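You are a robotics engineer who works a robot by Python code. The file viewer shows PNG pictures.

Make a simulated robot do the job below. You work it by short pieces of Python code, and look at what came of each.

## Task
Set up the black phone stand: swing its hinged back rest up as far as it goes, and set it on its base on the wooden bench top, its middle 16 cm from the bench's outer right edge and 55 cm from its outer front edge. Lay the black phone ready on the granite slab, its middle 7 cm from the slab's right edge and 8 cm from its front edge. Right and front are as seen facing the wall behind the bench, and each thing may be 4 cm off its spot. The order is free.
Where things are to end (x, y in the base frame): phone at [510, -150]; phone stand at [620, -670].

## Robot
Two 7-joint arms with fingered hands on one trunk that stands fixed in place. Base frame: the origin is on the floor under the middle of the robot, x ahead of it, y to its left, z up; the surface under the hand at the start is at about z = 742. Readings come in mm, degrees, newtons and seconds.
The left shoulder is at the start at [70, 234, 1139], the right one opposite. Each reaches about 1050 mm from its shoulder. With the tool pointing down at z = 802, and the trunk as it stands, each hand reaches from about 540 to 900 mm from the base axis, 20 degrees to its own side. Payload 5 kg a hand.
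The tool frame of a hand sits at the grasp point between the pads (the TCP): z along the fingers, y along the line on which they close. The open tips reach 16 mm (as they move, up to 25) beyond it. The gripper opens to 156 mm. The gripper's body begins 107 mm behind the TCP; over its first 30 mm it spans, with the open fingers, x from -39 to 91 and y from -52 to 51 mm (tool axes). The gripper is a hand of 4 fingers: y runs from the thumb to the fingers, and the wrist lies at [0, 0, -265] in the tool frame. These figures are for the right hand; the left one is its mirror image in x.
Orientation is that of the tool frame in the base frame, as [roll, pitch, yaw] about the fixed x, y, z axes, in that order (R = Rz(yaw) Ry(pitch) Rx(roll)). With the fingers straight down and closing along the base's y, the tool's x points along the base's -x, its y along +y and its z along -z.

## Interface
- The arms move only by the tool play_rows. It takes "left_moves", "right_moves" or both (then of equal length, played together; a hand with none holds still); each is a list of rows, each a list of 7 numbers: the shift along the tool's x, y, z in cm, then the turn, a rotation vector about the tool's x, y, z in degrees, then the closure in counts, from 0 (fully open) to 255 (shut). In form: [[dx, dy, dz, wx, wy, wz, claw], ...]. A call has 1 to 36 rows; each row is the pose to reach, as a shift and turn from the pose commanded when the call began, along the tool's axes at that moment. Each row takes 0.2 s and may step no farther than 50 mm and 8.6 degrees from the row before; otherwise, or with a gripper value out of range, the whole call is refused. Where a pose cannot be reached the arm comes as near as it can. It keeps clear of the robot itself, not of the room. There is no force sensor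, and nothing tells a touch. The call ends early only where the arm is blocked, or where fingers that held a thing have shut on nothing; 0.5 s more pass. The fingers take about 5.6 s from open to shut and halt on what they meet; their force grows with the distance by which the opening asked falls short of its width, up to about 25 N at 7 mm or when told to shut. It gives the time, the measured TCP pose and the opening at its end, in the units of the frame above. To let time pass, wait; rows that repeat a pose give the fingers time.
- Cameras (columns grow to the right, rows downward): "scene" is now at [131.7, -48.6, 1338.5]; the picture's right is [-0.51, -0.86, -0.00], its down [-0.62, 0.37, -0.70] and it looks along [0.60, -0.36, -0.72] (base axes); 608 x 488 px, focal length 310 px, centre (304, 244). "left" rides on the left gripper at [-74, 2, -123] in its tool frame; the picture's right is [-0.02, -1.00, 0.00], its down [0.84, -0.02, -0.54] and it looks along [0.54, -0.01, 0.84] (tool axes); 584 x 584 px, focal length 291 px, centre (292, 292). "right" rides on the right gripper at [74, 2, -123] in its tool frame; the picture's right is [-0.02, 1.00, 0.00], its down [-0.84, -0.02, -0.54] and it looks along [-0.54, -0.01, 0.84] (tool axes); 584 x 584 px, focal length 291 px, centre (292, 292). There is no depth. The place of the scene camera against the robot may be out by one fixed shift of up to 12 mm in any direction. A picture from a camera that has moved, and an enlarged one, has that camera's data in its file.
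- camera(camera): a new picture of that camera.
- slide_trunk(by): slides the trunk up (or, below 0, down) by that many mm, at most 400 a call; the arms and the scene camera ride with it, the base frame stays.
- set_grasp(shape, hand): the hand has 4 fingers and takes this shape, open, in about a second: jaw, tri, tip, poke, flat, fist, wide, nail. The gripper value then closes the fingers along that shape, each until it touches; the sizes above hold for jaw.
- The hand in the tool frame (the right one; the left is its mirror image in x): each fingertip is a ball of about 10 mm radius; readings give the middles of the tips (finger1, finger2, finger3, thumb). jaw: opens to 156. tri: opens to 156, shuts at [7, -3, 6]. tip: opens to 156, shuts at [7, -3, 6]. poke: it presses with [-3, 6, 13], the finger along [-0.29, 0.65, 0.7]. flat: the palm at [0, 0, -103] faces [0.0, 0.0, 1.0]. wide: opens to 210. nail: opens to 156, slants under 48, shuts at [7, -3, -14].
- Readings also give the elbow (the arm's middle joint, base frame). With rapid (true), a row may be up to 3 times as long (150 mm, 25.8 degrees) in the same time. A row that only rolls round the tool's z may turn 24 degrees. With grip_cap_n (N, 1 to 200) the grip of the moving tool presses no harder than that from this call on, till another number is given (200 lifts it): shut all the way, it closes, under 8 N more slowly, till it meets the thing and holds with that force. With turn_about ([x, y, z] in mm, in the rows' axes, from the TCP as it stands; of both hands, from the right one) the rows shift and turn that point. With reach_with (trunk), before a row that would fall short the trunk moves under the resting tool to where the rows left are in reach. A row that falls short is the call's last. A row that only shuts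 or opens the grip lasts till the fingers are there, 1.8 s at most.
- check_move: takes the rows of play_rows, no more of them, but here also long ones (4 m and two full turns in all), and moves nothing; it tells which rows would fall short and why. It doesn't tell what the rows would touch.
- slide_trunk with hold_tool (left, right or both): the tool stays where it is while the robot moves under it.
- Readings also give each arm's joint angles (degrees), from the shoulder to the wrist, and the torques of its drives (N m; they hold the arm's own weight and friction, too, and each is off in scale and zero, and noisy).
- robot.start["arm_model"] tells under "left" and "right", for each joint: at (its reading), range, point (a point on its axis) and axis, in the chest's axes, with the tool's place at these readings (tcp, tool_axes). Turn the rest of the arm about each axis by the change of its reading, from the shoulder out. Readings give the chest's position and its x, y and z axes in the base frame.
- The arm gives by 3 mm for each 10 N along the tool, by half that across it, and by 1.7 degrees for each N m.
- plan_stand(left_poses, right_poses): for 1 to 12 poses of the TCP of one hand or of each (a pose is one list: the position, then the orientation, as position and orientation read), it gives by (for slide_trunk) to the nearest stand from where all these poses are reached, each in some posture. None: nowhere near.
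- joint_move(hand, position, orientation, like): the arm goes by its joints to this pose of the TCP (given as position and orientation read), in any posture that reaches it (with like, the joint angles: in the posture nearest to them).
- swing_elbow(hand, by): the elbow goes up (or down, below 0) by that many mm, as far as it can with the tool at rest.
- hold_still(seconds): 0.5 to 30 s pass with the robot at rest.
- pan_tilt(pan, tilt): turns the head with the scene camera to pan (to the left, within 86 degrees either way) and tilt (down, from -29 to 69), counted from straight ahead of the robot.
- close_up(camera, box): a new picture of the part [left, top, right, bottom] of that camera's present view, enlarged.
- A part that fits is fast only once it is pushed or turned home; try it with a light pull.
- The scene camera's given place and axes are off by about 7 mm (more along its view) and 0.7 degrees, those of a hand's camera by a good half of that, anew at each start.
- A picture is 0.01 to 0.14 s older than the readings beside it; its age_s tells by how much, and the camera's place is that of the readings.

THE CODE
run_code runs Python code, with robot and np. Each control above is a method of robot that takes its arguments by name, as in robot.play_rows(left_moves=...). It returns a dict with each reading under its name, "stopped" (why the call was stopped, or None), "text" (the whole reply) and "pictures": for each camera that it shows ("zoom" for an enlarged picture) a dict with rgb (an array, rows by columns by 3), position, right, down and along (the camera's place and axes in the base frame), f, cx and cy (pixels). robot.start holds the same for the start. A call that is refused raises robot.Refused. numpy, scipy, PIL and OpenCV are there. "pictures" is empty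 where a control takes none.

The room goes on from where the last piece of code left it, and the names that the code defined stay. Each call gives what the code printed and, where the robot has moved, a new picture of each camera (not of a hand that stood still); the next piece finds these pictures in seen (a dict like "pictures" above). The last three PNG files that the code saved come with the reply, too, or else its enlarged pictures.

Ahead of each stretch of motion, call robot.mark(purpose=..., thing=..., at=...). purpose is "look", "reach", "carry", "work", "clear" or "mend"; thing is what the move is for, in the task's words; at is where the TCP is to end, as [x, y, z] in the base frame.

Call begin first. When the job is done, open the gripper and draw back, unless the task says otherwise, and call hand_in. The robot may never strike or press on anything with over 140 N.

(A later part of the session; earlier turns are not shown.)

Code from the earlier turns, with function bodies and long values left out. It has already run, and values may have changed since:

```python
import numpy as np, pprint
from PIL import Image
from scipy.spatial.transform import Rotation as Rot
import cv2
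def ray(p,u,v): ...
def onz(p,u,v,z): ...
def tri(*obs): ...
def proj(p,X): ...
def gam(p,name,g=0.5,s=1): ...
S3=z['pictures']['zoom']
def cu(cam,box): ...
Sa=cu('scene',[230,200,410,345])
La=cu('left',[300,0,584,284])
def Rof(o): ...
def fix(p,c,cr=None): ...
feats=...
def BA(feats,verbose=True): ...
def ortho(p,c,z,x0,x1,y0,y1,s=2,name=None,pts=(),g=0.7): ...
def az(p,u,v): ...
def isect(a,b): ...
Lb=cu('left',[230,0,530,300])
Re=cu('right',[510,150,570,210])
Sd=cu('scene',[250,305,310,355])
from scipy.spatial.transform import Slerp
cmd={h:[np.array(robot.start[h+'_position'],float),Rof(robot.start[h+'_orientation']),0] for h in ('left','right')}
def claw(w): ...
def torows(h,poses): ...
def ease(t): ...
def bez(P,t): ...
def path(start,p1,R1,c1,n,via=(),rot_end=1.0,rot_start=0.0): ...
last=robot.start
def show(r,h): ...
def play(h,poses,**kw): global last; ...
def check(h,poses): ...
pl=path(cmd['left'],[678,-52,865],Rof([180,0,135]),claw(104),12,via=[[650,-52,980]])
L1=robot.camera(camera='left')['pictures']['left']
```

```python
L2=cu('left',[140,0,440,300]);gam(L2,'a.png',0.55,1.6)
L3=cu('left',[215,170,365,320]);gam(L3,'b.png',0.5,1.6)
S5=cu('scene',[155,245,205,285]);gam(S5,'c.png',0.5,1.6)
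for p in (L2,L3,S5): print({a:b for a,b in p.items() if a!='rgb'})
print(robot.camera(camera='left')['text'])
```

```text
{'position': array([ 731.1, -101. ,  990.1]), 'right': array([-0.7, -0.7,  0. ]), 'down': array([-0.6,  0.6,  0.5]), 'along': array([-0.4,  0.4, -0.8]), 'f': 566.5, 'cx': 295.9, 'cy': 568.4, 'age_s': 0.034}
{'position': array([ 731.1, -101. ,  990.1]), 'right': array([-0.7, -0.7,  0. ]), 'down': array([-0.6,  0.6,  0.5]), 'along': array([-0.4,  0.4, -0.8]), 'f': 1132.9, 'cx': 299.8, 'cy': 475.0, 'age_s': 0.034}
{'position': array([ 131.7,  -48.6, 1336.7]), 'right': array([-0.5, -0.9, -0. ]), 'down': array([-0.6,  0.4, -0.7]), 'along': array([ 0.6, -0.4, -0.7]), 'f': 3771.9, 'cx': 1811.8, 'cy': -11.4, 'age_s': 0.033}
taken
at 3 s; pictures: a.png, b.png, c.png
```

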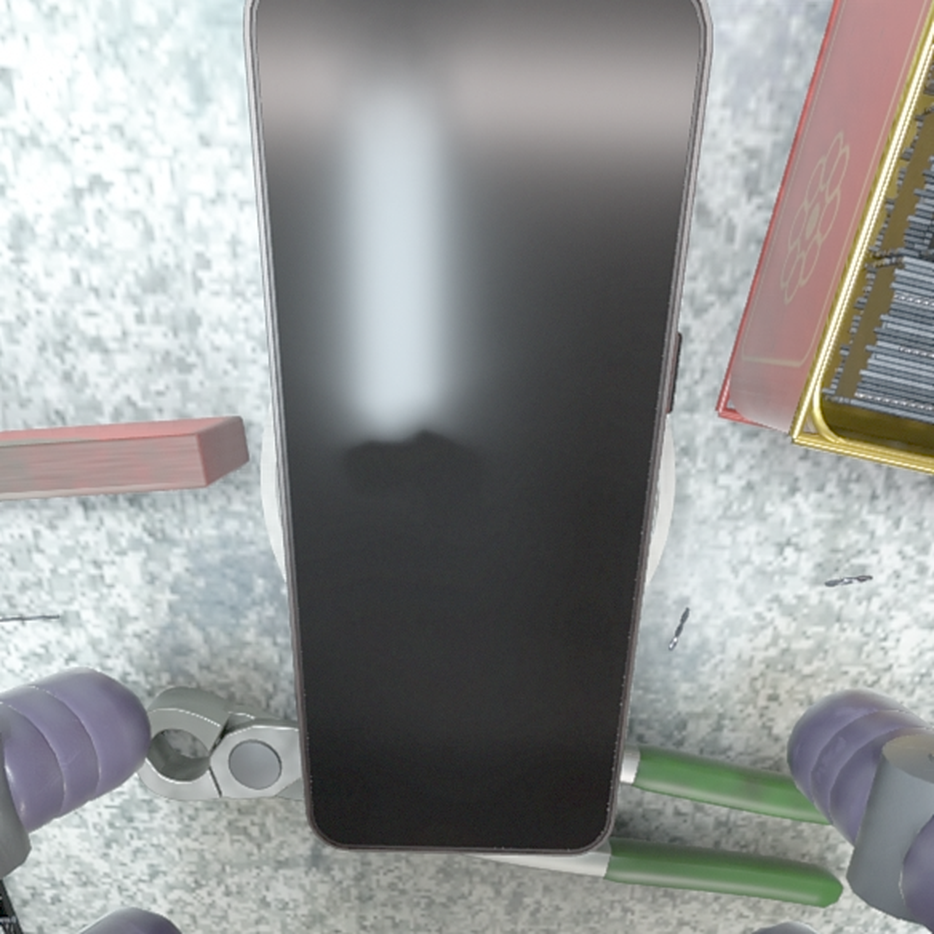

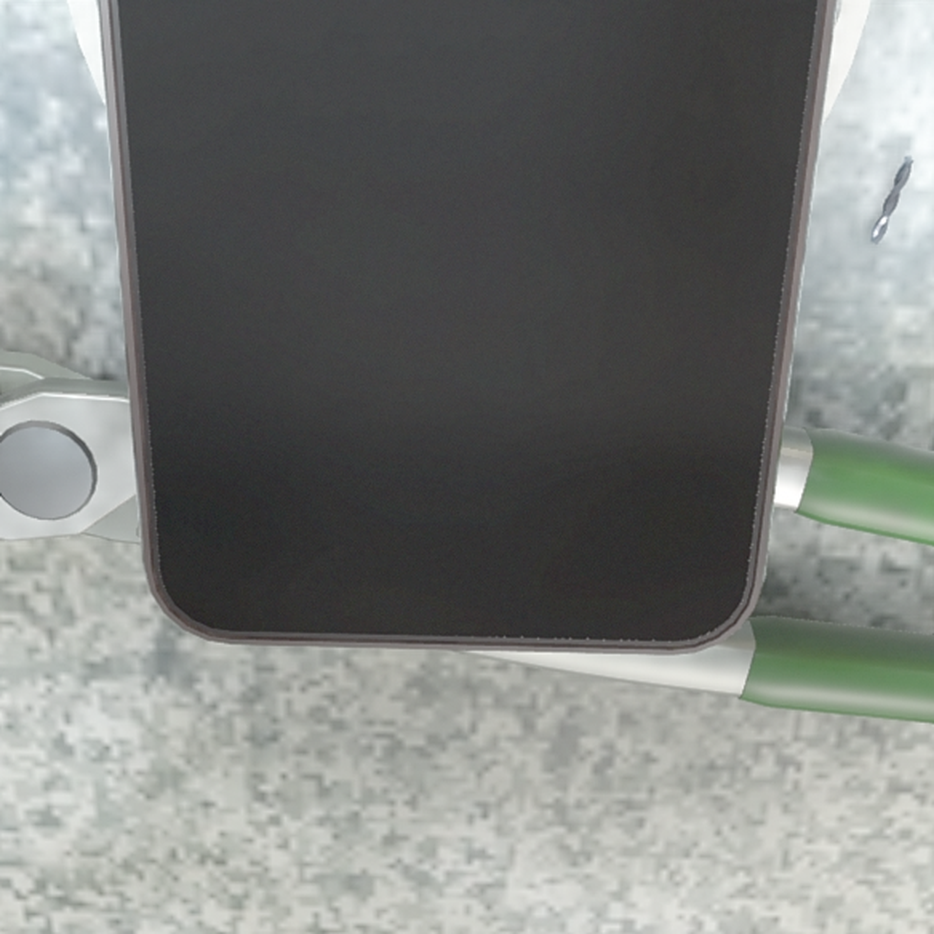

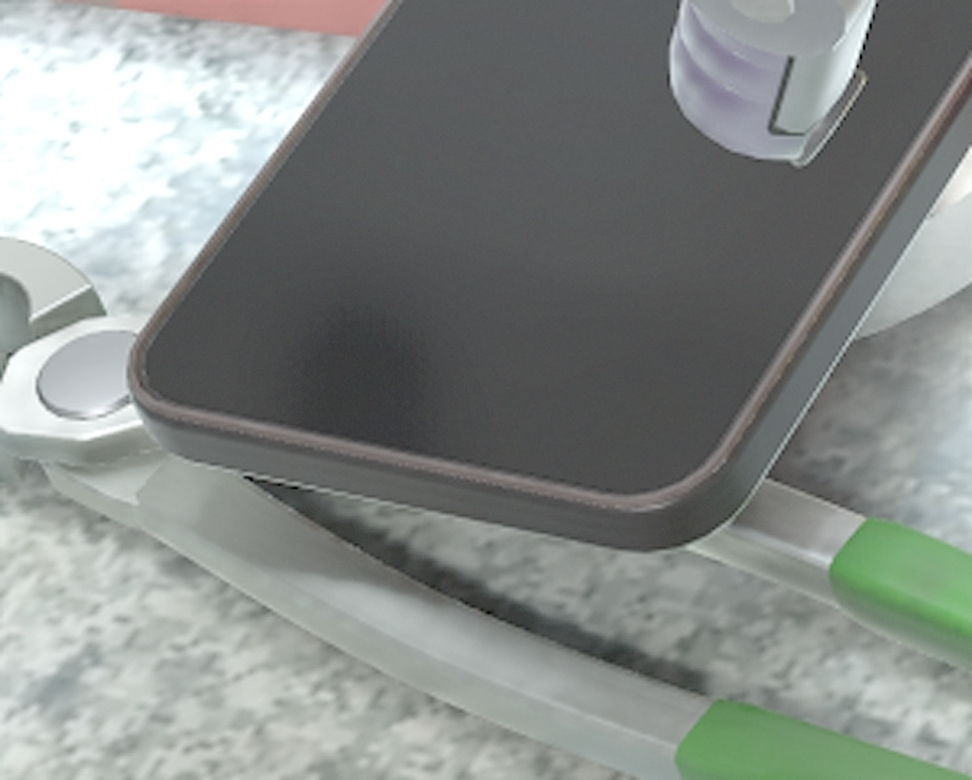

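```python
k=1/1.6
feats.update({
'drill1':[('s',S3,631*k,542*k),('l',L2,679*k,628*k)],
'drill2':[('s',S3,801*k,533*k),('l',L2,849*k,581*k)],
'tinrim':[('s',S3,673*k,247*k),('l',L2,793*k,440*k)],
'tinfoot':[('s',S3,718*k,403*k),('l',L2,718*k,415*k)],
'barT':[('s',S3,276*k,261*k),('l',L2,205*k,485*k)],
'barT2':[('s',S3,290*k,236*k),('l',L2,199*k,433*k)],
'rivet':[('s',S5,97*k,374*k),('l',L3,45*k,472*k)],
'scrL':[('s',S5,149*k,385*k),('l',L3,178*k,613*k)],
'scrR':[('s',S5,671*k,486*k),('l',L3,728*k,622*k)],
})
feats['p2'].append(('l',L2,836*k,889*k))
P=BA(feats)
ed=np.array([1,-1,0])/2**.5;ea=np.array([1,1,0])/2**.5;C0=np.array([405.4,-150.8,0])
def ad(X): return np.array([(X-C0)@ea,(X-C0)@ed,X[2]])
def W(a,d,z): return C0+a*ea+d*ed+[0,0,z]
zt=(P['scrL'][2]+P['scrR'][2])/2
l=fix(L2,'l')
for n,(u,v) in dict(L1=(244,30),L2=(273,420),L3=(304,800),R1=(713,30),R2=(665,430),R3=(617,800),N1=(360,851),N2=(570,855),btn=(670,412),btn2=(681,334)).items(): print(n,ad(onz(l,u*k,v*k,zt-1)))
s=fix(S3,'s')
for n,(u,v) in dict(F1=(520,104),F2=(690,134),L=(330,298)).items(): print(n,ad(onz(s,u*k,v*k,zt-.5)))
for n,(u,v) in dict(rollL=(260,480),rollR=(675,485),rollLn=(286,580),rollRn=(648,585)).items(): print(n,ad(onz(l,u*k,v*k,zt-10)))
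for n in ('tinrim','tinfoot','barT','barT2','rivet','p1','p2','drill1'): print(n,ad(P[n]))
s=fix(S5,'s')
for dz in (8,9,10,11,12): print(dz,ad(onz(s,400*k,507*k,zt-dz)))
print('tin corner',ad(onz(fix(La,'l'),340,195,759)),ad(onz(fix(La,'l'),281,0,759)))
```

```text
n1a [ 541.2 -348.   744.2] [0.5, 0.1, 0.5]
n1b [ 436.2 -440.   744.2] [0.4, 0.4, 0.3]
n2a [ 567.8 -373.   743. ] [0.3, 0.3]
b1 [ 369.5 -376.1  773.2] [0.3, 0.3]
b2 [ 313.  -315.   773.3] [0.1, 0.1]
f1 [ 556.2 -223.   788.6] [0.2, 0.2]
f2 [ 589.9 -199.5  786.3] [0.4, 0.4]
p1 [ 571.9 -107.9  765. ] [0.2, 0.2]
p2 [555.8 -86.  765. ] [0.1, 0.3, 0.2]
ta [ 487.2 -647.3  823.1] [0.3, 0.3]
tb [ 557.3 -634.3  822.8] [0.1, 0.1]
ha [ 461.8 -572.3  756.2] [0.2, 0.2]
hb [ 556.  -556.4  753.5] [0.0, 0.0]
sc [ 648.8 -544.3  747.4] [0.1, 0.1]
slabback [ 691.5 -437.2  759.6] [1.0, 1.0]
drill1 [646.9 -97.7 758.9] [0.1, 0.1]
drill2 [ 627.6 -135.1  759.3] [0.1, 0.1]
tinrim [ 680.3 -132.3  816. ] [0.4, 0.4]
tinfoot [ 679.8 -132.3  759.6] [0.3, 0.3]
barT [746.7 -47.8 798. ] [0.1, 0.1]
barT2 [753.  -54.2 798.4] [0.5, 0.5]
rivet [698.4   3.5 771.7] [0.2, 0.2]
scrL [677.1  -1.9 788.3] [0.4, 0.4]
scrR [628.7 -51.6 789.1] [0.2, 0.2]
{'s': [6.26, 10.01, -13.54, -0.52, 0.22, 0.14], 'r': [2.46, -0.98, -0.77, 0.16, 0.14, 0.17], 'l': [1.08, -0.55, -1.15, -0.05, 0.37, -0.13]}
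L1 [301.7 235.6 787.7]
L2 [301.9 179.2 787.7]
L3 [301.6  96.3 787.7]
R1 [224.8 238.1 787.7]
R2 [224.2 179.9 787.7]
R3 [224.2  98.5 787.7]
N1 [288.3  82.3 787.7]
N2 [234.4  82.6 787.7]
btn [223.7 183.  787.7]
btn2 [223.5 196.  787.7]
F1 [289.5 247.2 788.2]
F2 [239.4 247.4 788.2]
L [301.7 168.  788.2]
rollL [307.3 167.  778.7]
rollR [218.7 168.8 778.7]
rollLn [303.5 146.6 778.7]
rollRn [221.7 148.  778.7]
tinrim [207.4 181.3 816. ]
tinfoot [207.1 181.  759.6]
barT [314.1 168.5 798. ]
barT2 [314.1 177.5 798.4]
rivet [316.3  98.  771.7]
p1 [148.1  87.4 765. ]
p2 [152.2  60.5 765. ]
drill1 [208.3 133.2 758.9]
8 [263.4  82.5 780.7]
9 [264.1  83.1 779.7]
10 [264.8  83.8 778.7]
11 [265.5  84.4 777.7]
12 [266.3  85.1 776.7]
tin corner [ 32.3 155.4 759. ] [121.5 168.9 759. ]
at 3 s; pictures: none, as the robot has not moved
```

```python
C0=tri((fix(Re,'r'),346,299),(fix(Sd,'s'),254,292),(fix(La,'l'),134,440))[0];print(C0);zs=C0[2];C0=C0*[1,1,0]
l=fix(La,'l')
print('front edge',ad(onz(l,0,270,759.3)),'right edge',ad(onz(l,420,200,759.3)))
t0=ad(onz(l,337,192,759.3))[:2];t1=ad(P['tinfoot'])[:2];print(t0,t1,'goal',ad(np.array([510,-150,0.])))
h1=ad(P['p1'])[:2];h2=ad(P['p2'])[:2]
tinpts=np.array([t0+(t1-t0)*t for t in np.linspace(0,1,60)])
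hp=np.array([h+np.array([t,0.15*t]) for h in (h1,h2) for t in range(0,60,4)])
def sd(Q,c,phi):
    u=np.array([np.sin(phi),np.cos(phi)]);v=np.array([u[1],-u[0]])
    q=np.abs(np.c_[(Q-c)@u,(Q-c)@v])-[72.5,28.8]
    return np.linalg.norm(np.maximum(q,0),axis=1)+np.minimum(q.max(1),0)-10
for deg in range(-90,91,10):
    phi=np.radians(deg);best=None
    for a in np.arange(45,105,1.):
        for d in np.arange(55,108,1.):
            if np.hypot(a-72,d-78)>25: continue
            c=np.array([a,d])
            mf=d-(72.5*abs(np.cos(phi))+28.8*abs(np.sin(phi))+10);mr=a-(72.5*abs(np.sin(phi))+28.8*abs(np.cos(phi))+10)
            mt=sd(tinpts,c,phi).min();mp=sd(hp,c,phi).min()-5.5
            sc=min(mf+5,mr+5,mt,mp)
            if best is None or sc>best[0]: best=(sc,a,d,mf,mr,mt,mp)
    print(deg,np.array(best))
```

```text
[ 403.4 -150.   760. ]
front edge [130.7   3.4 759.3] right edge [  2.1 187.1 759.3]
[ 35.6 156.7] [207.9 182.9] goal [75.4 75.4  0. ]
-90 [ -7.5  70.   55.   16.2 -12.5  62.9  -7. ]
-80 [ -8.6  73.   66.   15.  -13.4  44.   -8.6]
-70 [ -9.   74.   77.   15.1 -14.   22.9  -8.8]
-60 [ -5.2  77.   61.  -10.2 -10.2  25.2  -5. ]
-50 [-2.7 77.  71.  -7.7 -7.1  7.5 -1.9]
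-40 [-1.8 84.  78.  -6.1  5.3 -1.8 -1.4]
-30 [-3.2 90.  79.  -8.2 18.8 -2.9  2. ]
-20 [-2.8 96.  81.  -7.  34.1 -2.8  3. ]
-10 [-0.2 96.  82.  -4.4 45.  -0.2  8.5]
0 [ 0.5 94.  78.  -4.5 55.2  0.6 10.6]
10 [-2.4 94.  79.  -7.4 43.  -2.3  8. ]
20 [-3.  93.  80.  -8.  31.1 -2.8  5. ]
30 [-1.2 93.  81.  -6.2 21.8 -1.2 -0.1]
40 [ 1.9 80.  81.  -3.1  1.3  2.   3.1]
50 [ 0.3 80.  90.  11.3 -4.1  0.3  0.5]
60 [ -1.2  81.  100.   28.8  -6.2  -0.3  -1.2]
70 [ -7.5  76.  102.   40.1 -12.    7.6  -7.5]
80 [ -8.4  73.   55.    4.  -13.4  65.7  -7.9]
90 [ -7.5  70.   55.   16.2 -12.5  62.9  -7. ]
at 3 s; pictures: none, as the robot has not moved
```

```python
c=robot.check_move(left_moves=[[0,0,0,0,0,0,85]]);print({a:b for a,b in c.items() if a!='pictures'})
c=robot.camera(camera='left');print({a:b for a,b in c.items() if a!='pictures'})
l=fix(L1,'l');Rm=Rof(last['left_orientation']);pm=np.array(last['left_position'])
im=cv2.resize((255*(L1['rgb']/255.)**.6).astype(np.uint8),None,fx=2,fy=2,interpolation=cv2.INTER_CUBIC)
for t in last['left_fingertips']:
    X=pm+Rm@t;uv=proj(l,X)*2;cv2.circle(im,(int(uv[0]),int(uv[1])),int(2*291*10/((X-l['position'])@l['along'])),(255,255,0),1)
Image.fromarray(im[300:800,150:1050]).save('a.png')
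```

```text
{'stopped': None, 'text': 'every row is in reach\nleft fingertips at the last pose, as now bent (base frame): [[734.0, -24.0, 859.0], [703.0, 7.0, 859.0], [618.0, -78.0, 859.0], [649.0, -109.0, 859.0]]', 'every row is in reach': '', 'left fingertips at the last pose, as now bent (base frame)': [[734.0, -24.0, 859.0], [703.0, 7.0, 859.0], [618.0, -78.0, 859.0], [649.0, -109.0, 859.0]]}
{'stopped': None, 'text': 'taken', 'taken': ''}
at 3 s; pictures: scene, a.png
```

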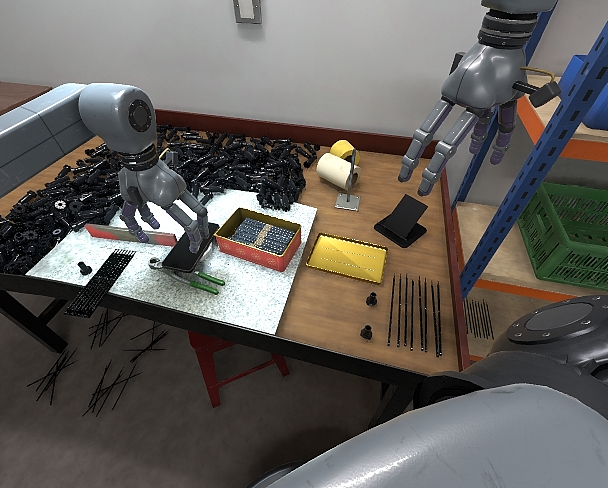

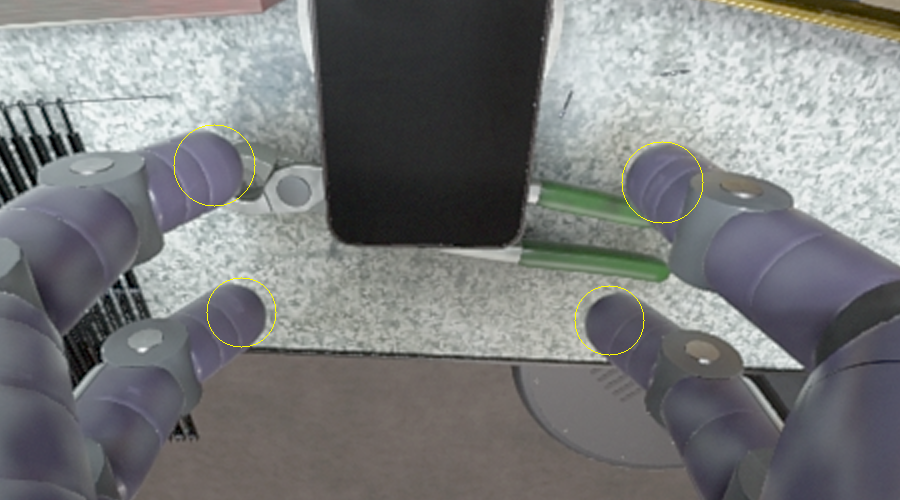

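```python
G=W(263.9,123.5,792.3);print(G)
robot.mark(purpose='reach',thing='black phone',at=G.tolist())
r=play('left',path(cmd['left'],G,Rof([180,0,135]),94,6))
print(ad(np.array(r['left_position'])))
S6=cu('scene',[150,225,225,285]);gam(S6,'a.png',0.6,1.6)
```

```text
[677.3 -50.7 792.3]
t 4.5 stopped None
  position [675.0, -50.1, 792.7]
  orientation [-179.8, 0.1, 135.3]
  gripper_width 99.0
  fingertips [[-21.8, 59.7, 6.1], [21.8, 59.4, 5.5], [22.1, -59.3, 5.4], [-21.5, -58.8, 5.9]]
  joint angles [82.2, 13.9, -88.6, 61.1, -96.3, 85.8, -87.4]
  joint torques [30.87, 1.66, 11.67, 1.42, 1.12, -0.18, -0.02]
  elbow [418.7, 285.2, 1089.2]
  cmd [677.3 -50.7 792.3] [180.   0. 135.] 94.0 chest [0.7, 0.5, 1136.0]
[262.7 121.4 792.7]
at 5 s; pictures: scene, left, a.png
```

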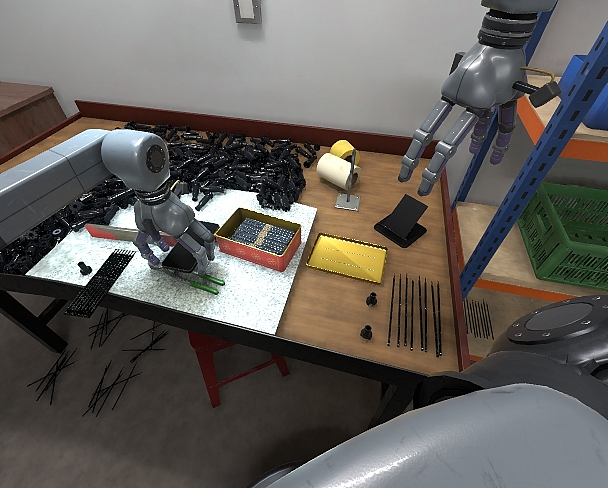

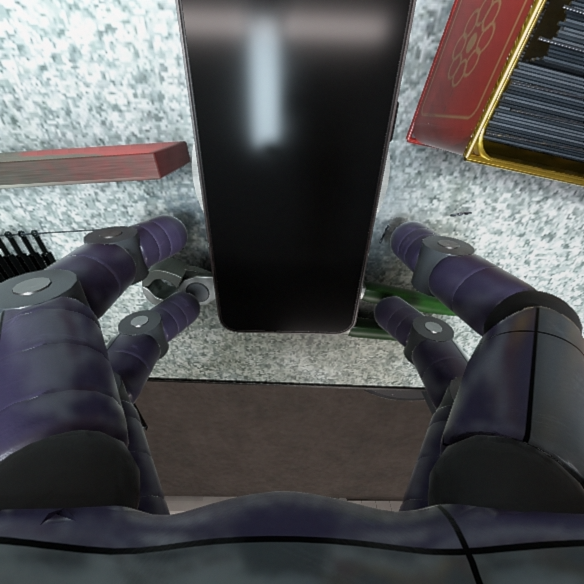

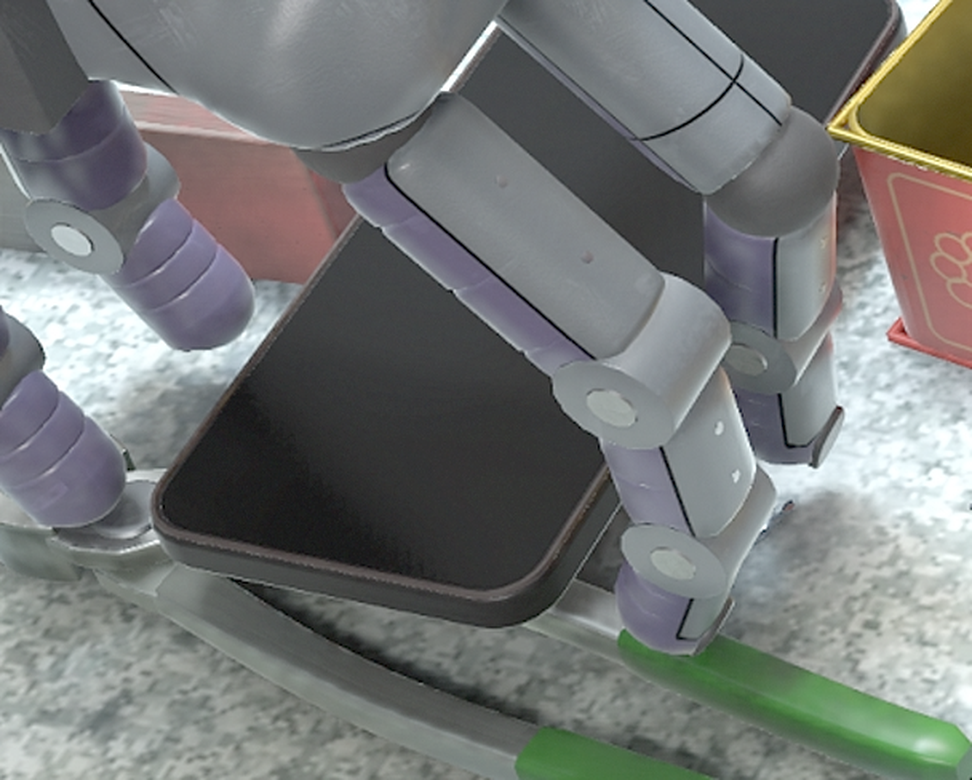

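```python
L4=cu('left',[150,100,450,400]);gam(L4,'a.png',0.5,1.6)
l=fix(seen['left'],'l');l2=fix(L2,'l')
for z in (784,786,788,790):
    a=[ad(onz(l,u,v,z)) for u,v in [(188.5,100),(397,100),(216,305),(359.5,305),(290,334)]]
    b=[ad(onz(l2,u*k,v*k,z)) for u,v in [(273,420),(665,430),(465,853)]]
    print(z,a,b)
Rm=Rof(last['left_orientation']);pm=np.array(last['left_position'])
s=fix(S6,'s')
im=cv2.resize((255*(S6['rgb']/255.)**.6).astype(np.uint8),None,fx=1.6,fy=1.6,interpolation=cv2.INTER_CUBIC)
for t in last['left_fingertips']:
    X=pm+Rm@t;print(ad(X));uv=proj(s,X)*1.6;cv2.circle(im,(int(uv[0]),int(uv[1])),int(1.6*s['f']*10/((X-s['position'])@s['along'])),(255,255,0),1)
Image.fromarray(im).save('b.png')
```

```text
784 [array([302.5, 195.3, 784. ]), array([223.3, 197.8, 784. ]), array([302.5,  99.9, 784. ]), array([222.4, 102. , 784. ]), array([260.7,  79.7, 784. ])] [array([303.5, 180.9, 784. ]), array([224.3, 181.5, 784. ]), array([262.2,  82.4, 784. ])]
786 [array([301.9, 195.3, 786. ]), array([223.9, 197.8, 786. ]), array([301.9, 101.4, 786. ]), array([223. , 103.4, 786. ]), array([260.7,  81.5, 786. ])] [array([303.1, 181. , 786. ]), array([224.7, 181.7, 786. ]), array([262.3,  83.5, 786. ])]
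788 [array([301.3, 195.3, 788. ]), array([224.5, 197.8, 788. ]), array([301.3, 102.8, 788. ]), array([223.7, 104.8, 788. ]), array([260.8,  83.2, 788. ])] [array([302.7, 181.2, 788. ]), array([225.1, 181.8, 788. ]), array([262.3,  84.6, 788. ])]
790 [array([300.7, 195.3, 790. ]), array([225.1, 197.7, 790. ]), array([300.8, 104.2, 790. ]), array([224.3, 106.2, 790. ]), array([260.8,  85. , 790. ])] [array([302.4, 181.4, 790. ]), array([225.5, 182. , 790. ]), array([262.3,  85.7, 790. ])]
[322.5 142.9 786.4]
[322.   99.3 787. ]
[203.3  99.6 787.5]
[204.  143.2 787. ]
at 5 s; pictures: a.png, b.png
```

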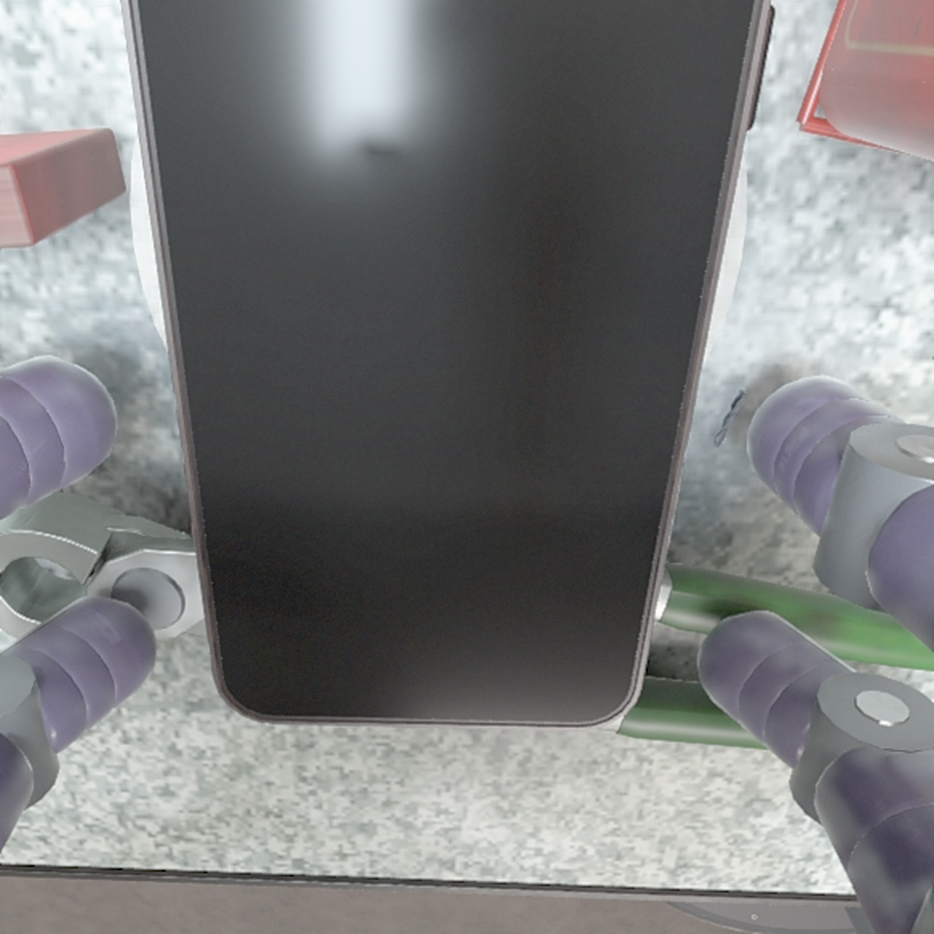

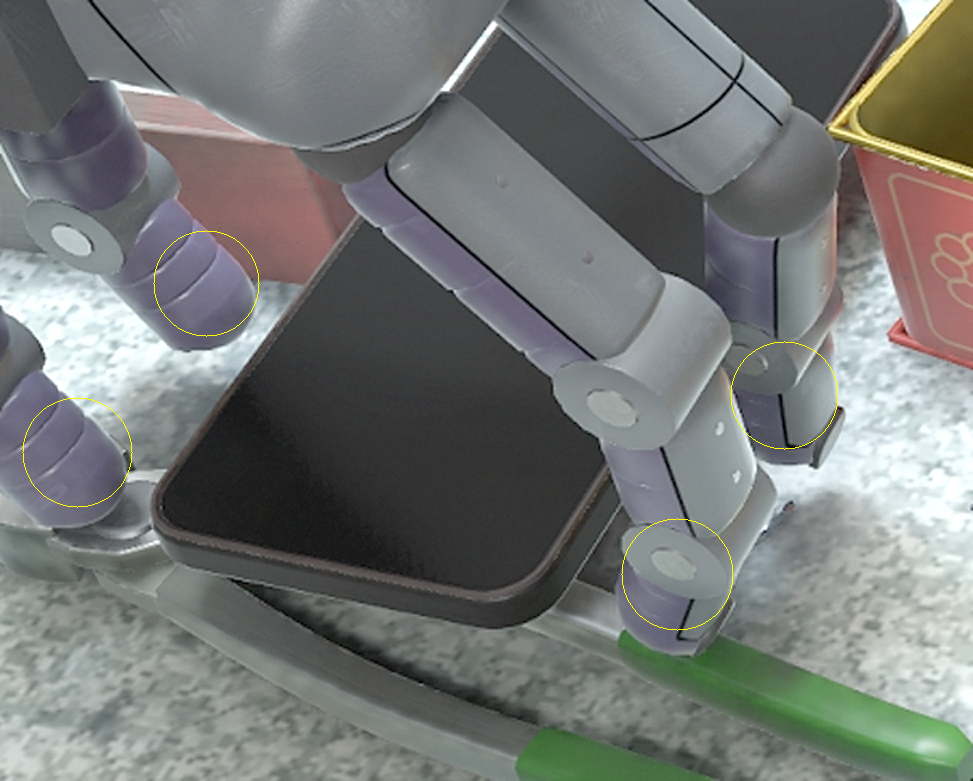

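```python
l=fix(L4,'l');s=fix(S6,'s')
for n,a,b in [('Lin',(205,301),(53,421)),('Lout',(76,477),(107,646)),('Rout',(668,605),(747,660)),('Rin',(790,416),(812,440)),('scrL',(162,511),(238,702)),('scrR',(519,583),(620,709))]:
    X,e=tri((s,a[0]*k,a[1]*k),(l,b[0]*k,b[1]*k));print(n,ad(X),e,Rm.T@(X-pm))
for t in last['left_fingertips']: print(proj(l,pm+Rm@t)*1.6)
print(Rm.T@(L4['position']-pm))
```

```text
Lin [321.7 140.5 784.3] [0.4, 0.4] [-19.4  58.9   8.2]
Lout [321.4  96.7 783. ] [0.6, 0.6] [24.4 58.9  9.5]
Rout [204.1  96.4 782.7] [0.5, 0.5] [ 25.4 -58.4  10.2]
Rin [203.  141.  783.8] [0.4, 0.4] [-19.2 -59.8   9.1]
scrL [297.2  89.3 789.1] [0.6, 0.6] [31.9 34.7  3.4]
scrR [227.8  89.8 789.4] [0.3, 0.3] [ 31.8 -34.7   3.3]
[ 36.8 411.9]
[ 90.9 648.7]
[760.8 663. ]
[818.9 432.8]
[ -73.1    1.9 -123. ]
at 5 s; pictures: none, as the robot has not moved
```

```python
G=W(263.9,125,791.5);Rg=cmd['left'][1]
robot.mark(purpose='reach',thing='black phone',at=G.tolist())
r=play('left',[(G,Rg,c) for c in (102,110,118,126,134,143,152,160)])
print(ad(np.array(r['left_position'])))
S6=cu('scene',[150,225,225,285]);gam(S6,'a.png',0.6,1.6)
```

```text
t 6.8 stopped None
  position [676.0, -50.7, 791.2]
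  orientation [-179.8, 0.2, 135.3]
  gripper_width 72.0
  fingertips [[-21.8, 44.2, 6.3], [22.4, 45.3, 5.7], [21.8, -47.0, 6.2], [-22.1, -45.8, 6.3]]
  joint angles [82.1, 13.5, -88.6, 60.6, -96.3, 85.6, -87.6]
  joint torques [30.71, 0.69, 11.41, 1.27, 1.22, -0.07, -0.01]
  elbow [414.3, 283.3, 1090.6]
  cmd [678.4 -51.8 791.5] [180.   0. 135.] 160 chest [0.8, 0.5, 1136.0]
[263.  122.5 791.2]
at 7 s; pictures: scene, left, a.png
```

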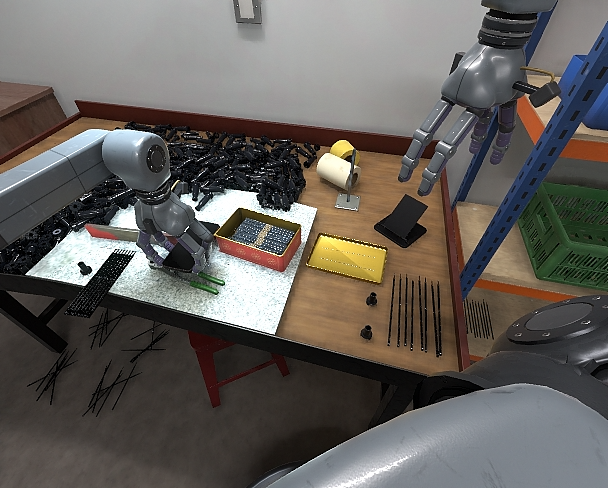

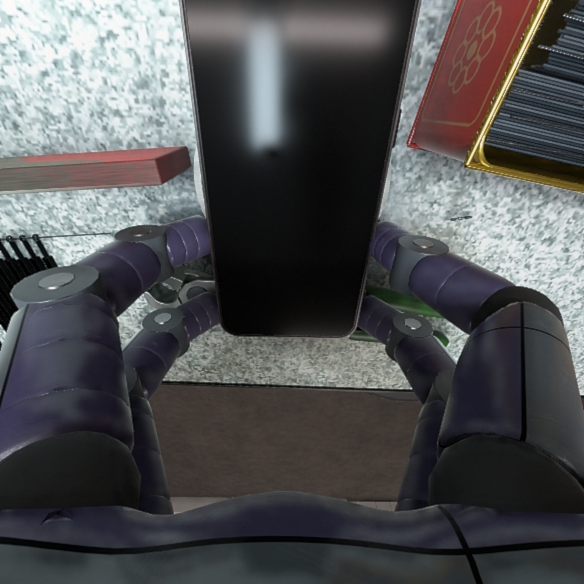

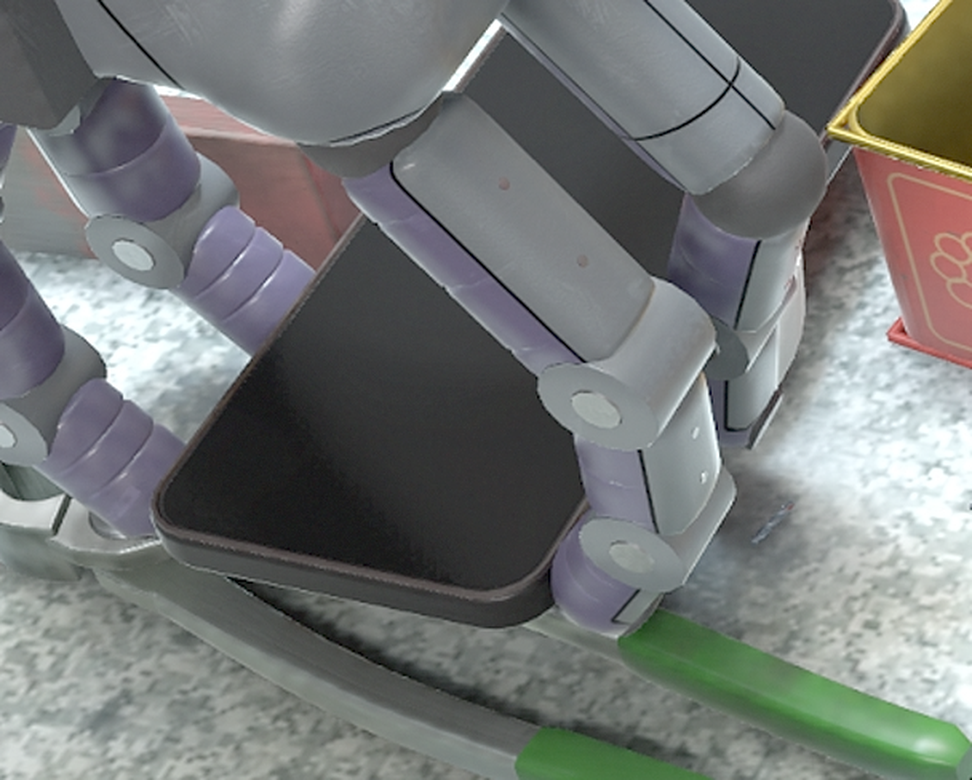

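```python
Lg=seen['left']
phi=np.radians(42);uu=np.array([np.sin(phi),np.cos(phi)])
goalc=np.array([77,78.]);T=W(*(goalc-44*uu),774);print(T)
robot.mark(purpose='carry',thing='black phone',at=T.tolist())
r=play('left',path(cmd['left'],W(262,117,845),Rg,160,6,via=[W(263.9,125,830)]))
S6=cu('scene',[140,195,240,285]);gam(S6,'a.png',0.6,1.6)
```

```text
[ 469.1 -148.4  774. ]
t 8.4 stopped None
  position [668.9, -45.3, 844.4]
  orientation [-179.9, 0.0, 135.3]
  gripper_width 72.0
  fingertips [[-21.8, 44.2, 6.3], [22.4, 45.3, 5.7], [21.8, -47.0, 6.2], [-22.1, -45.8, 6.3]]
  joint angles [85.7, 15.4, -86.9, 64.2, -94.5, 89.9, -86.1]
  joint torques [31.24, 0.86, 12.61, 0.38, 1.36, 0.0, -0.12]
  elbow [417.1, 294.3, 1114.3]
  cmd [671.4 -47.5 845. ] [180.   0. 135.] 160.0 chest [0.9, 0.5, 1136.0]
at 8 s; pictures: scene, left, a.png
```

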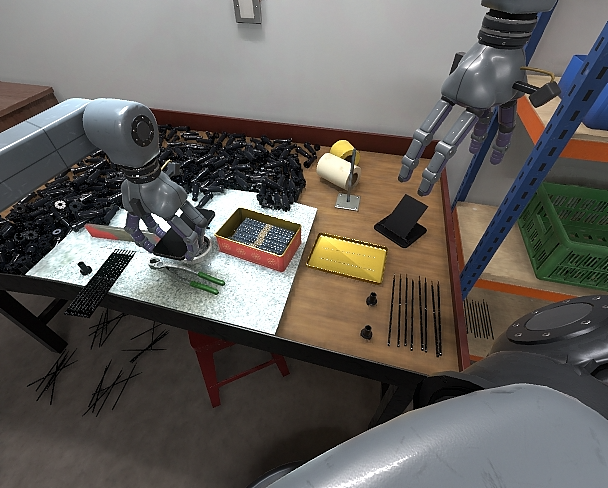

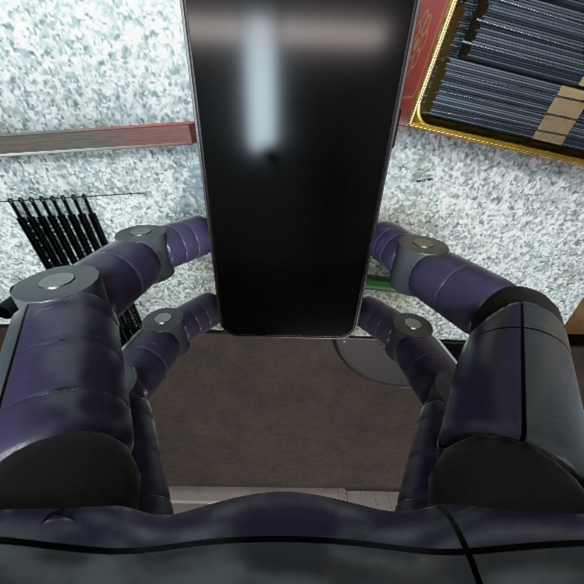

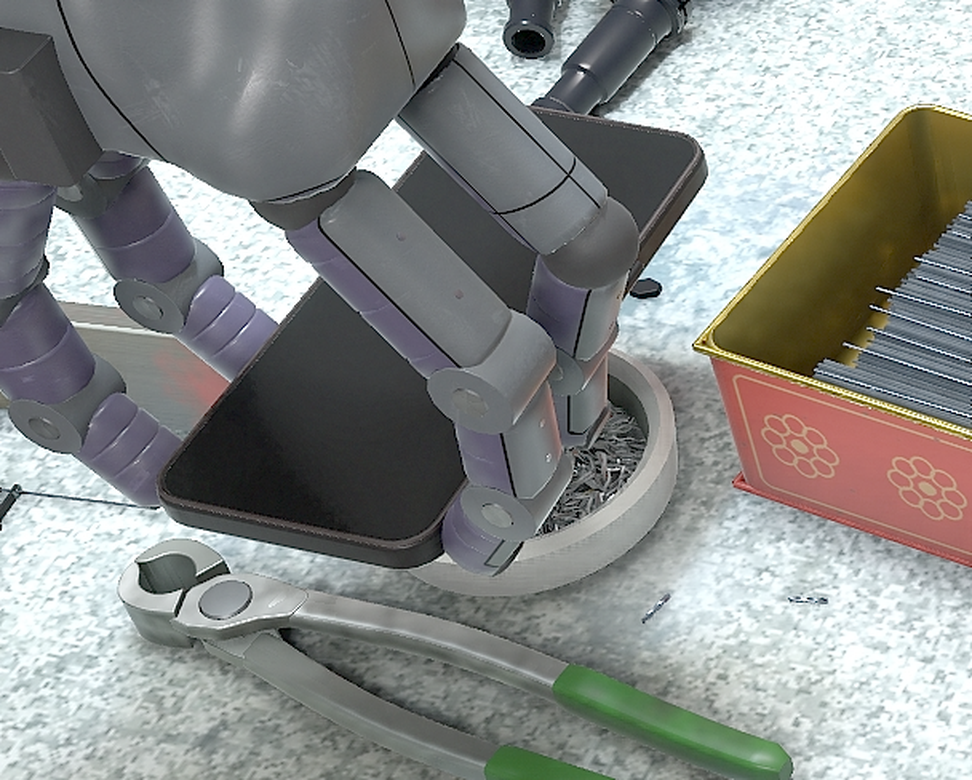

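```python
Rp=Rof([180,0,177])
pre=T+[-3,3,20]
pl=path(cmd['left'],pre,Rp,160,13,via=[[560,-50,855],[462,-135,850]],rot_end=0.85)
cl=[]
for p,R,c in pl:
    cen=p+R@[-44,0,7];u=-R[:,0];ph=np.arctan2(u@ea,u@ed)
    cl.append((sd(tinpts,ad(cen)[:2],ph).min(),cen[2]-5))
print(np.array(cl).T)
t=robot.check_move(left_moves=torows('left',pl))['text'];print(t)
if 'every row' in t and all(a>6 or z>828 for a,z in cl):
    r=play('left',pl)
    S7=cu('scene',[195,240,305,345]);gam(S7,'a.png',0.6,1.6)
```

```text
[[ 13.3   7.9   0.   -9.2 -15.5  -6.9   1.8   8.8  13.3  14.7  13.1  10.8
   10. ]
 [833.4 834.4 835.6 836.7 837.1 836.4 833.9 829.2 821.5 810.5 797.2 786.2
  782. ]]
every row is in reach
left fingertips at the last pose, as now bent (base frame): [[489.0, -102.0, 788.0], [445.0, -98.0, 788.0], [440.0, -189.0, 788.0], [484.0, -192.0, 788.0]]
t 11.4 stopped None
  position [463.7, -144.1, 794.8]
  orientation [180.0, -0.1, 177.0]
  gripper_width 72.0
  fingertips [[-21.8, 44.2, 6.3], [22.4, 45.3, 5.7], [21.8, -47.0, 6.2], [-22.1, -45.8, 6.3]]
  joint angles [80.5, 12.4, -90.1, 90.7, -99.2, 87.9, -14.5]
  joint torques [25.36, 0.7, 13.64, 2.0, 1.14, -0.19, -0.06]
  elbow [415.0, 278.3, 1076.2]
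  cmd [ 466.1 -145.4  794. ] [180.   0. 177.] 160.0 chest [0.9, 0.3, 1136.0]
at 11 s; pictures: scene, left, a.png
```

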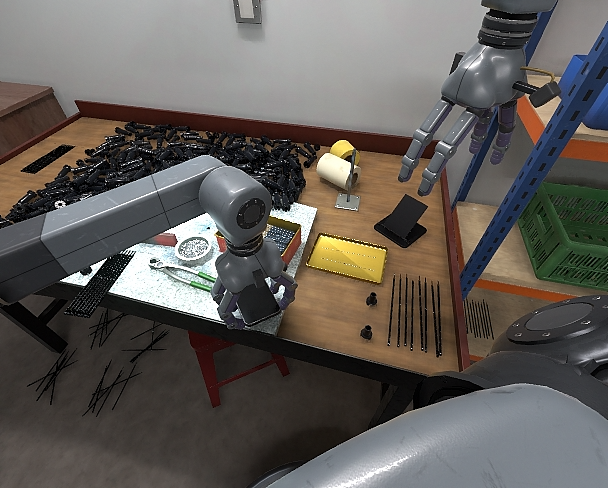

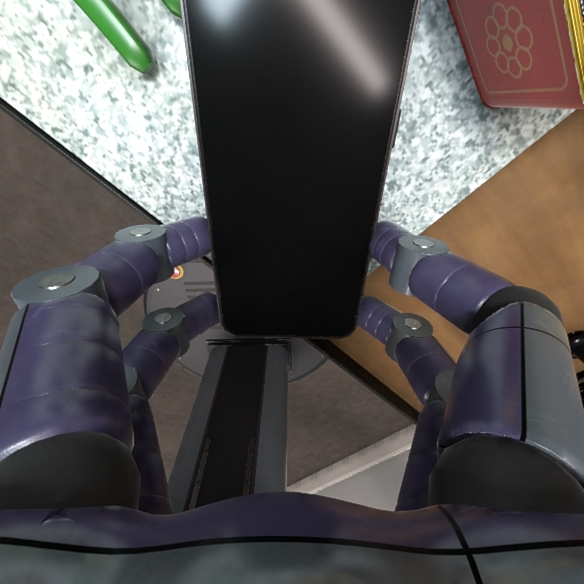

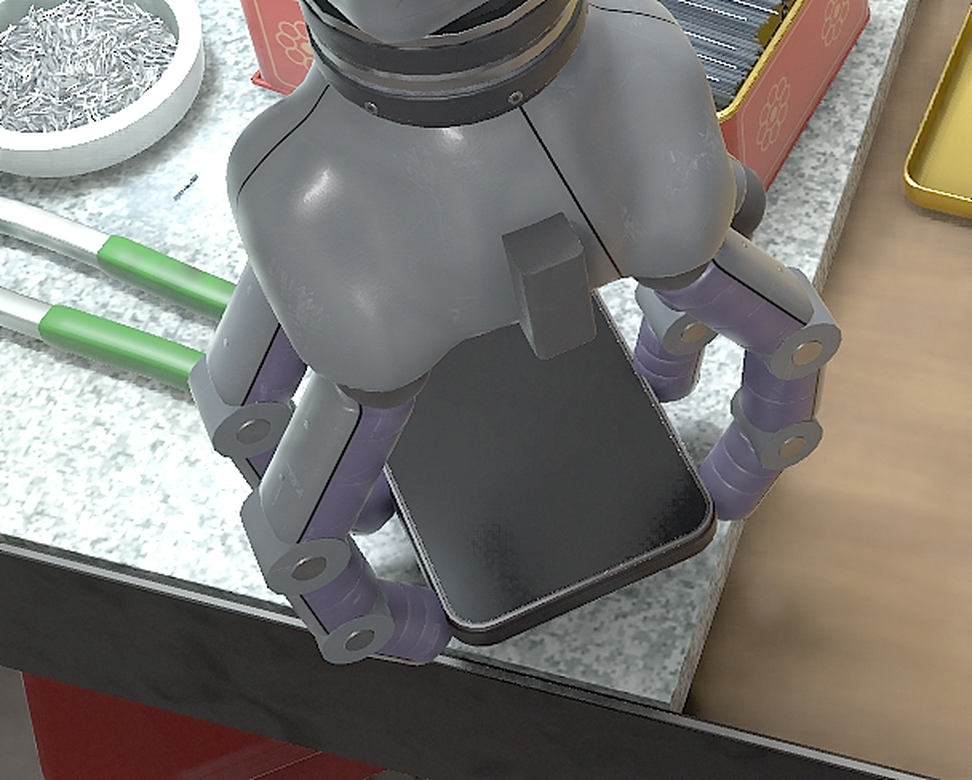

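```python
l=fix(seen['left'],'l');Rm=Rof(last['left_orientation']);pm=np.array(last['left_position'])
tl=lambda X:Rm.T@(X-pm)
ztop=pm[2]-3
print('phone',[tl(onz(l,u,v,ztop)) for u,v in [(180,5),(418,5),(218,305),(362,305),(290,338)]])
print('h1 tip',onz(l,146,66,765),P['p2'],'tin',onz(l,484,102,759.5),onz(l,449,5,759.5),W(*t0,759))
print('edges',ad(onz(l,0,97,759.5)),ad(onz(l,160,221,759.5)),ad(onz(l,420,232,759.5)),ad(onz(l,570,114,759.5)))
print(tri((l,508,42),(fix(La,'l'),354,146),(fix(Sa,'s'),142,208)),P['f1'])
for dx,dy in [(0,0),(4,-6),(5,-8),(4,-8),(3,-8)]:
    cen=pm+Rm@[-44,-0.5,0]+[dx,dy,0];c=ad(cen)[:2]
    print(dx,dy,cen,c,'tin',sd(tinpts,c,phi).min(),'pliers',sd(hp,c,phi).min()-5.5,'front',c[1]-(72.5*np.cos(phi)+28.8*np.sin(phi)+10),'right',c[0]-(72.5*np.sin(phi)+28.8*np.cos(phi)+10))
```

```text
phone [array([-102.8,   35.9,    2.8]), array([-105.1,  -39.7,    2.8]), array([14.3, 36.7,  3. ]), array([ 12.3, -40.7,   3. ]), array([36.9, -2.6,  3.1])]
h1 tip [555.7 -87.9 765. ] [555.8 -86.  765. ] tin [ 539.7 -237.1  759.5] [ 572.7 -212.1  759.5] [ 539.3 -235.6  759. ]
edges [195.8   6.8 759.5] [113.7   4.9 759.5] [  1.7 102.5 759.5] [  1.  183.7 759.5]
(array([ 556.7, -223.4,  788.1]), [0.6, 0.6, 0.1]) [ 556.2 -223.   788.6]
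0 0 [ 507.6 -146.9  794.7] [75.9 71.5] tin 12.0400049922935 pliers -2.0051756539285357 front -11.656244838779898 right -4.022318011938822
4 -6 [ 511.6 -152.9  794.7] [74.5 78.6] tin 4.844973294010943 pliers 3.77725772962712 front -4.585177026914437 right -5.436531574311914
5 -8 [ 512.6 -154.9  794.7] [73.8 80.7] tin 2.6643056585450573 pliers 5.722180842893319 front -2.4638566833547486 right -6.14363835549841
4 -8 [ 511.6 -154.9  794.7] [73.1 80. ] tin 3.2827796288384317 pliers 5.774516799136261 front -3.1709634645413445 right -6.850745136685006
3 -8 [ 510.6 -154.9  794.7] [72.4 79.3] tin 3.823664750283964 pliers 5.82685275537921 front -3.8780702457278835 right -7.557851917871545
at 11 s; pictures: none, as the robot has not moved
```

```python
T=cmd['left'][0]+[4,-5.7,0];T[2]=775.6
Rt=Rp@Rot.from_rotvec([0,1.8,0],degrees=True).as_matrix()
print('far end dz',(Rt@[-126,0,0])[2])
assert (Rt@[-126,0,0])[2]<0
robot.mark(purpose='carry',thing='black phone',at=T.tolist())
r=play('left',path(cmd['left'],T,Rt,160,6,via=[T+[0,0,14]]))
S7=cu('scene',[215,275,295,340]);gam(S7,'a.png',0.6,1.6)
```

```text
far end dz -3.957755643844164
t 12.9 stopped None
  position [469.4, -151.1, 777.1]
  orientation [179.8, -1.3, 177.1]
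  gripper_width 72.0
  fingertips [[-21.8, 44.2, 6.3], [22.4, 45.3, 5.7], [21.8, -47.0, 6.2], [-22.1, -45.8, 6.3]]
  joint angles [79.2, 10.9, -90.9, 87.5, -99.2, 87.2, -16.0]
  joint torques [23.87, 0.11, 11.51, 1.7, 0.9, -0.38, 0.01]
  elbow [415.4, 266.8, 1066.9]
  cmd [ 470.1 -151.1  775.6] [180.   -1.8 177. ] 160.0 chest [0.5, 0.4, 1136.1]
at 13 s; pictures: scene, left, a.png
```

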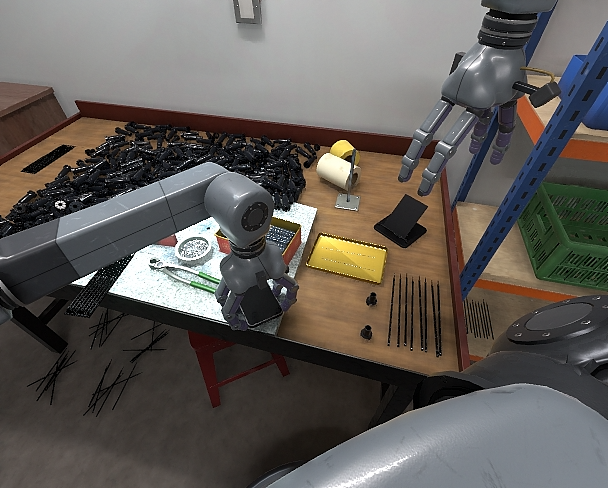

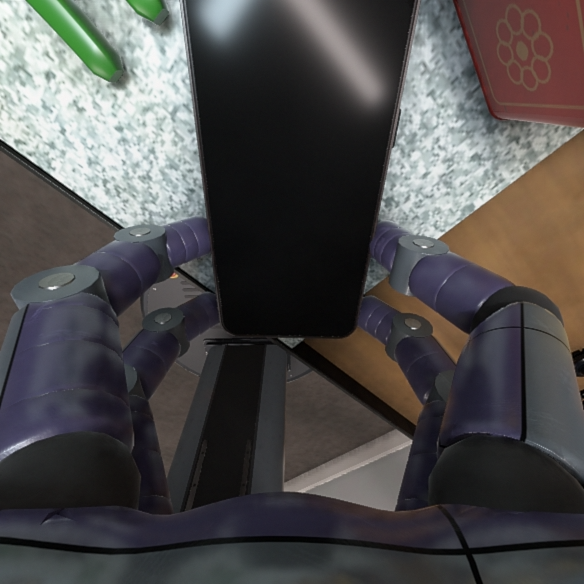

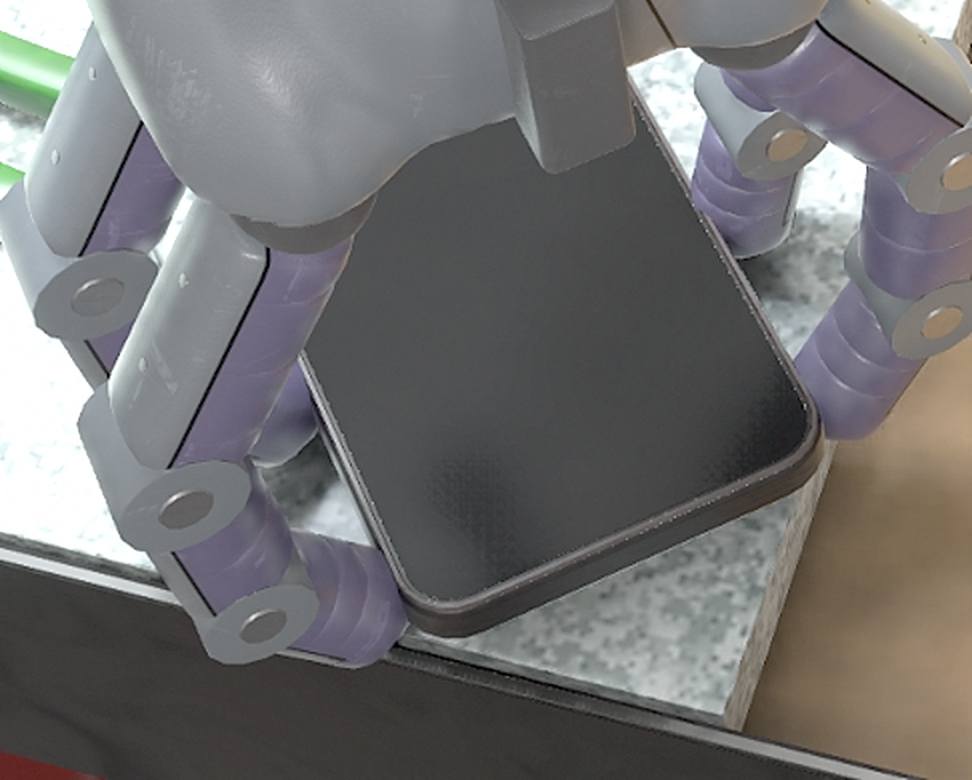

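```python
robot.mark(purpose='clear',thing='black phone',at=[450,40,960])
r=play('left',[(T+[0,0,dz],Rt,c) for dz,c in ((0,148),(0,139),(0,133),(0,127),(0.5,121),(1.5,113),(3,104))])
S7=cu('scene',[215,275,295,340]);gam(S7,'a.png',0.6,1.6)
```

```text
t 15.2 stopped None
  position [468.1, -149.9, 779.1]
  orientation [179.8, -2.0, 177.1]
  gripper_width 92.1
  fingertips [[-21.9, 59.3, 5.9], [21.9, 54.6, 5.0], [21.5, -55.0, 6.7], [-22.7, -55.3, 5.7]]
  joint angles [79.1, 10.9, -90.6, 87.2, -98.7, 87.4, -16.3]
  joint torques [24.86, -0.31, 12.97, 1.29, 1.23, -0.02, -0.03]
  elbow [415.4, 266.8, 1066.9]
  cmd [ 470.1 -151.1  778.6] [180.   -1.8 177. ] 104 chest [0.7, 0.5, 1135.9]
at 15 s; pictures: scene, left, a.png
```

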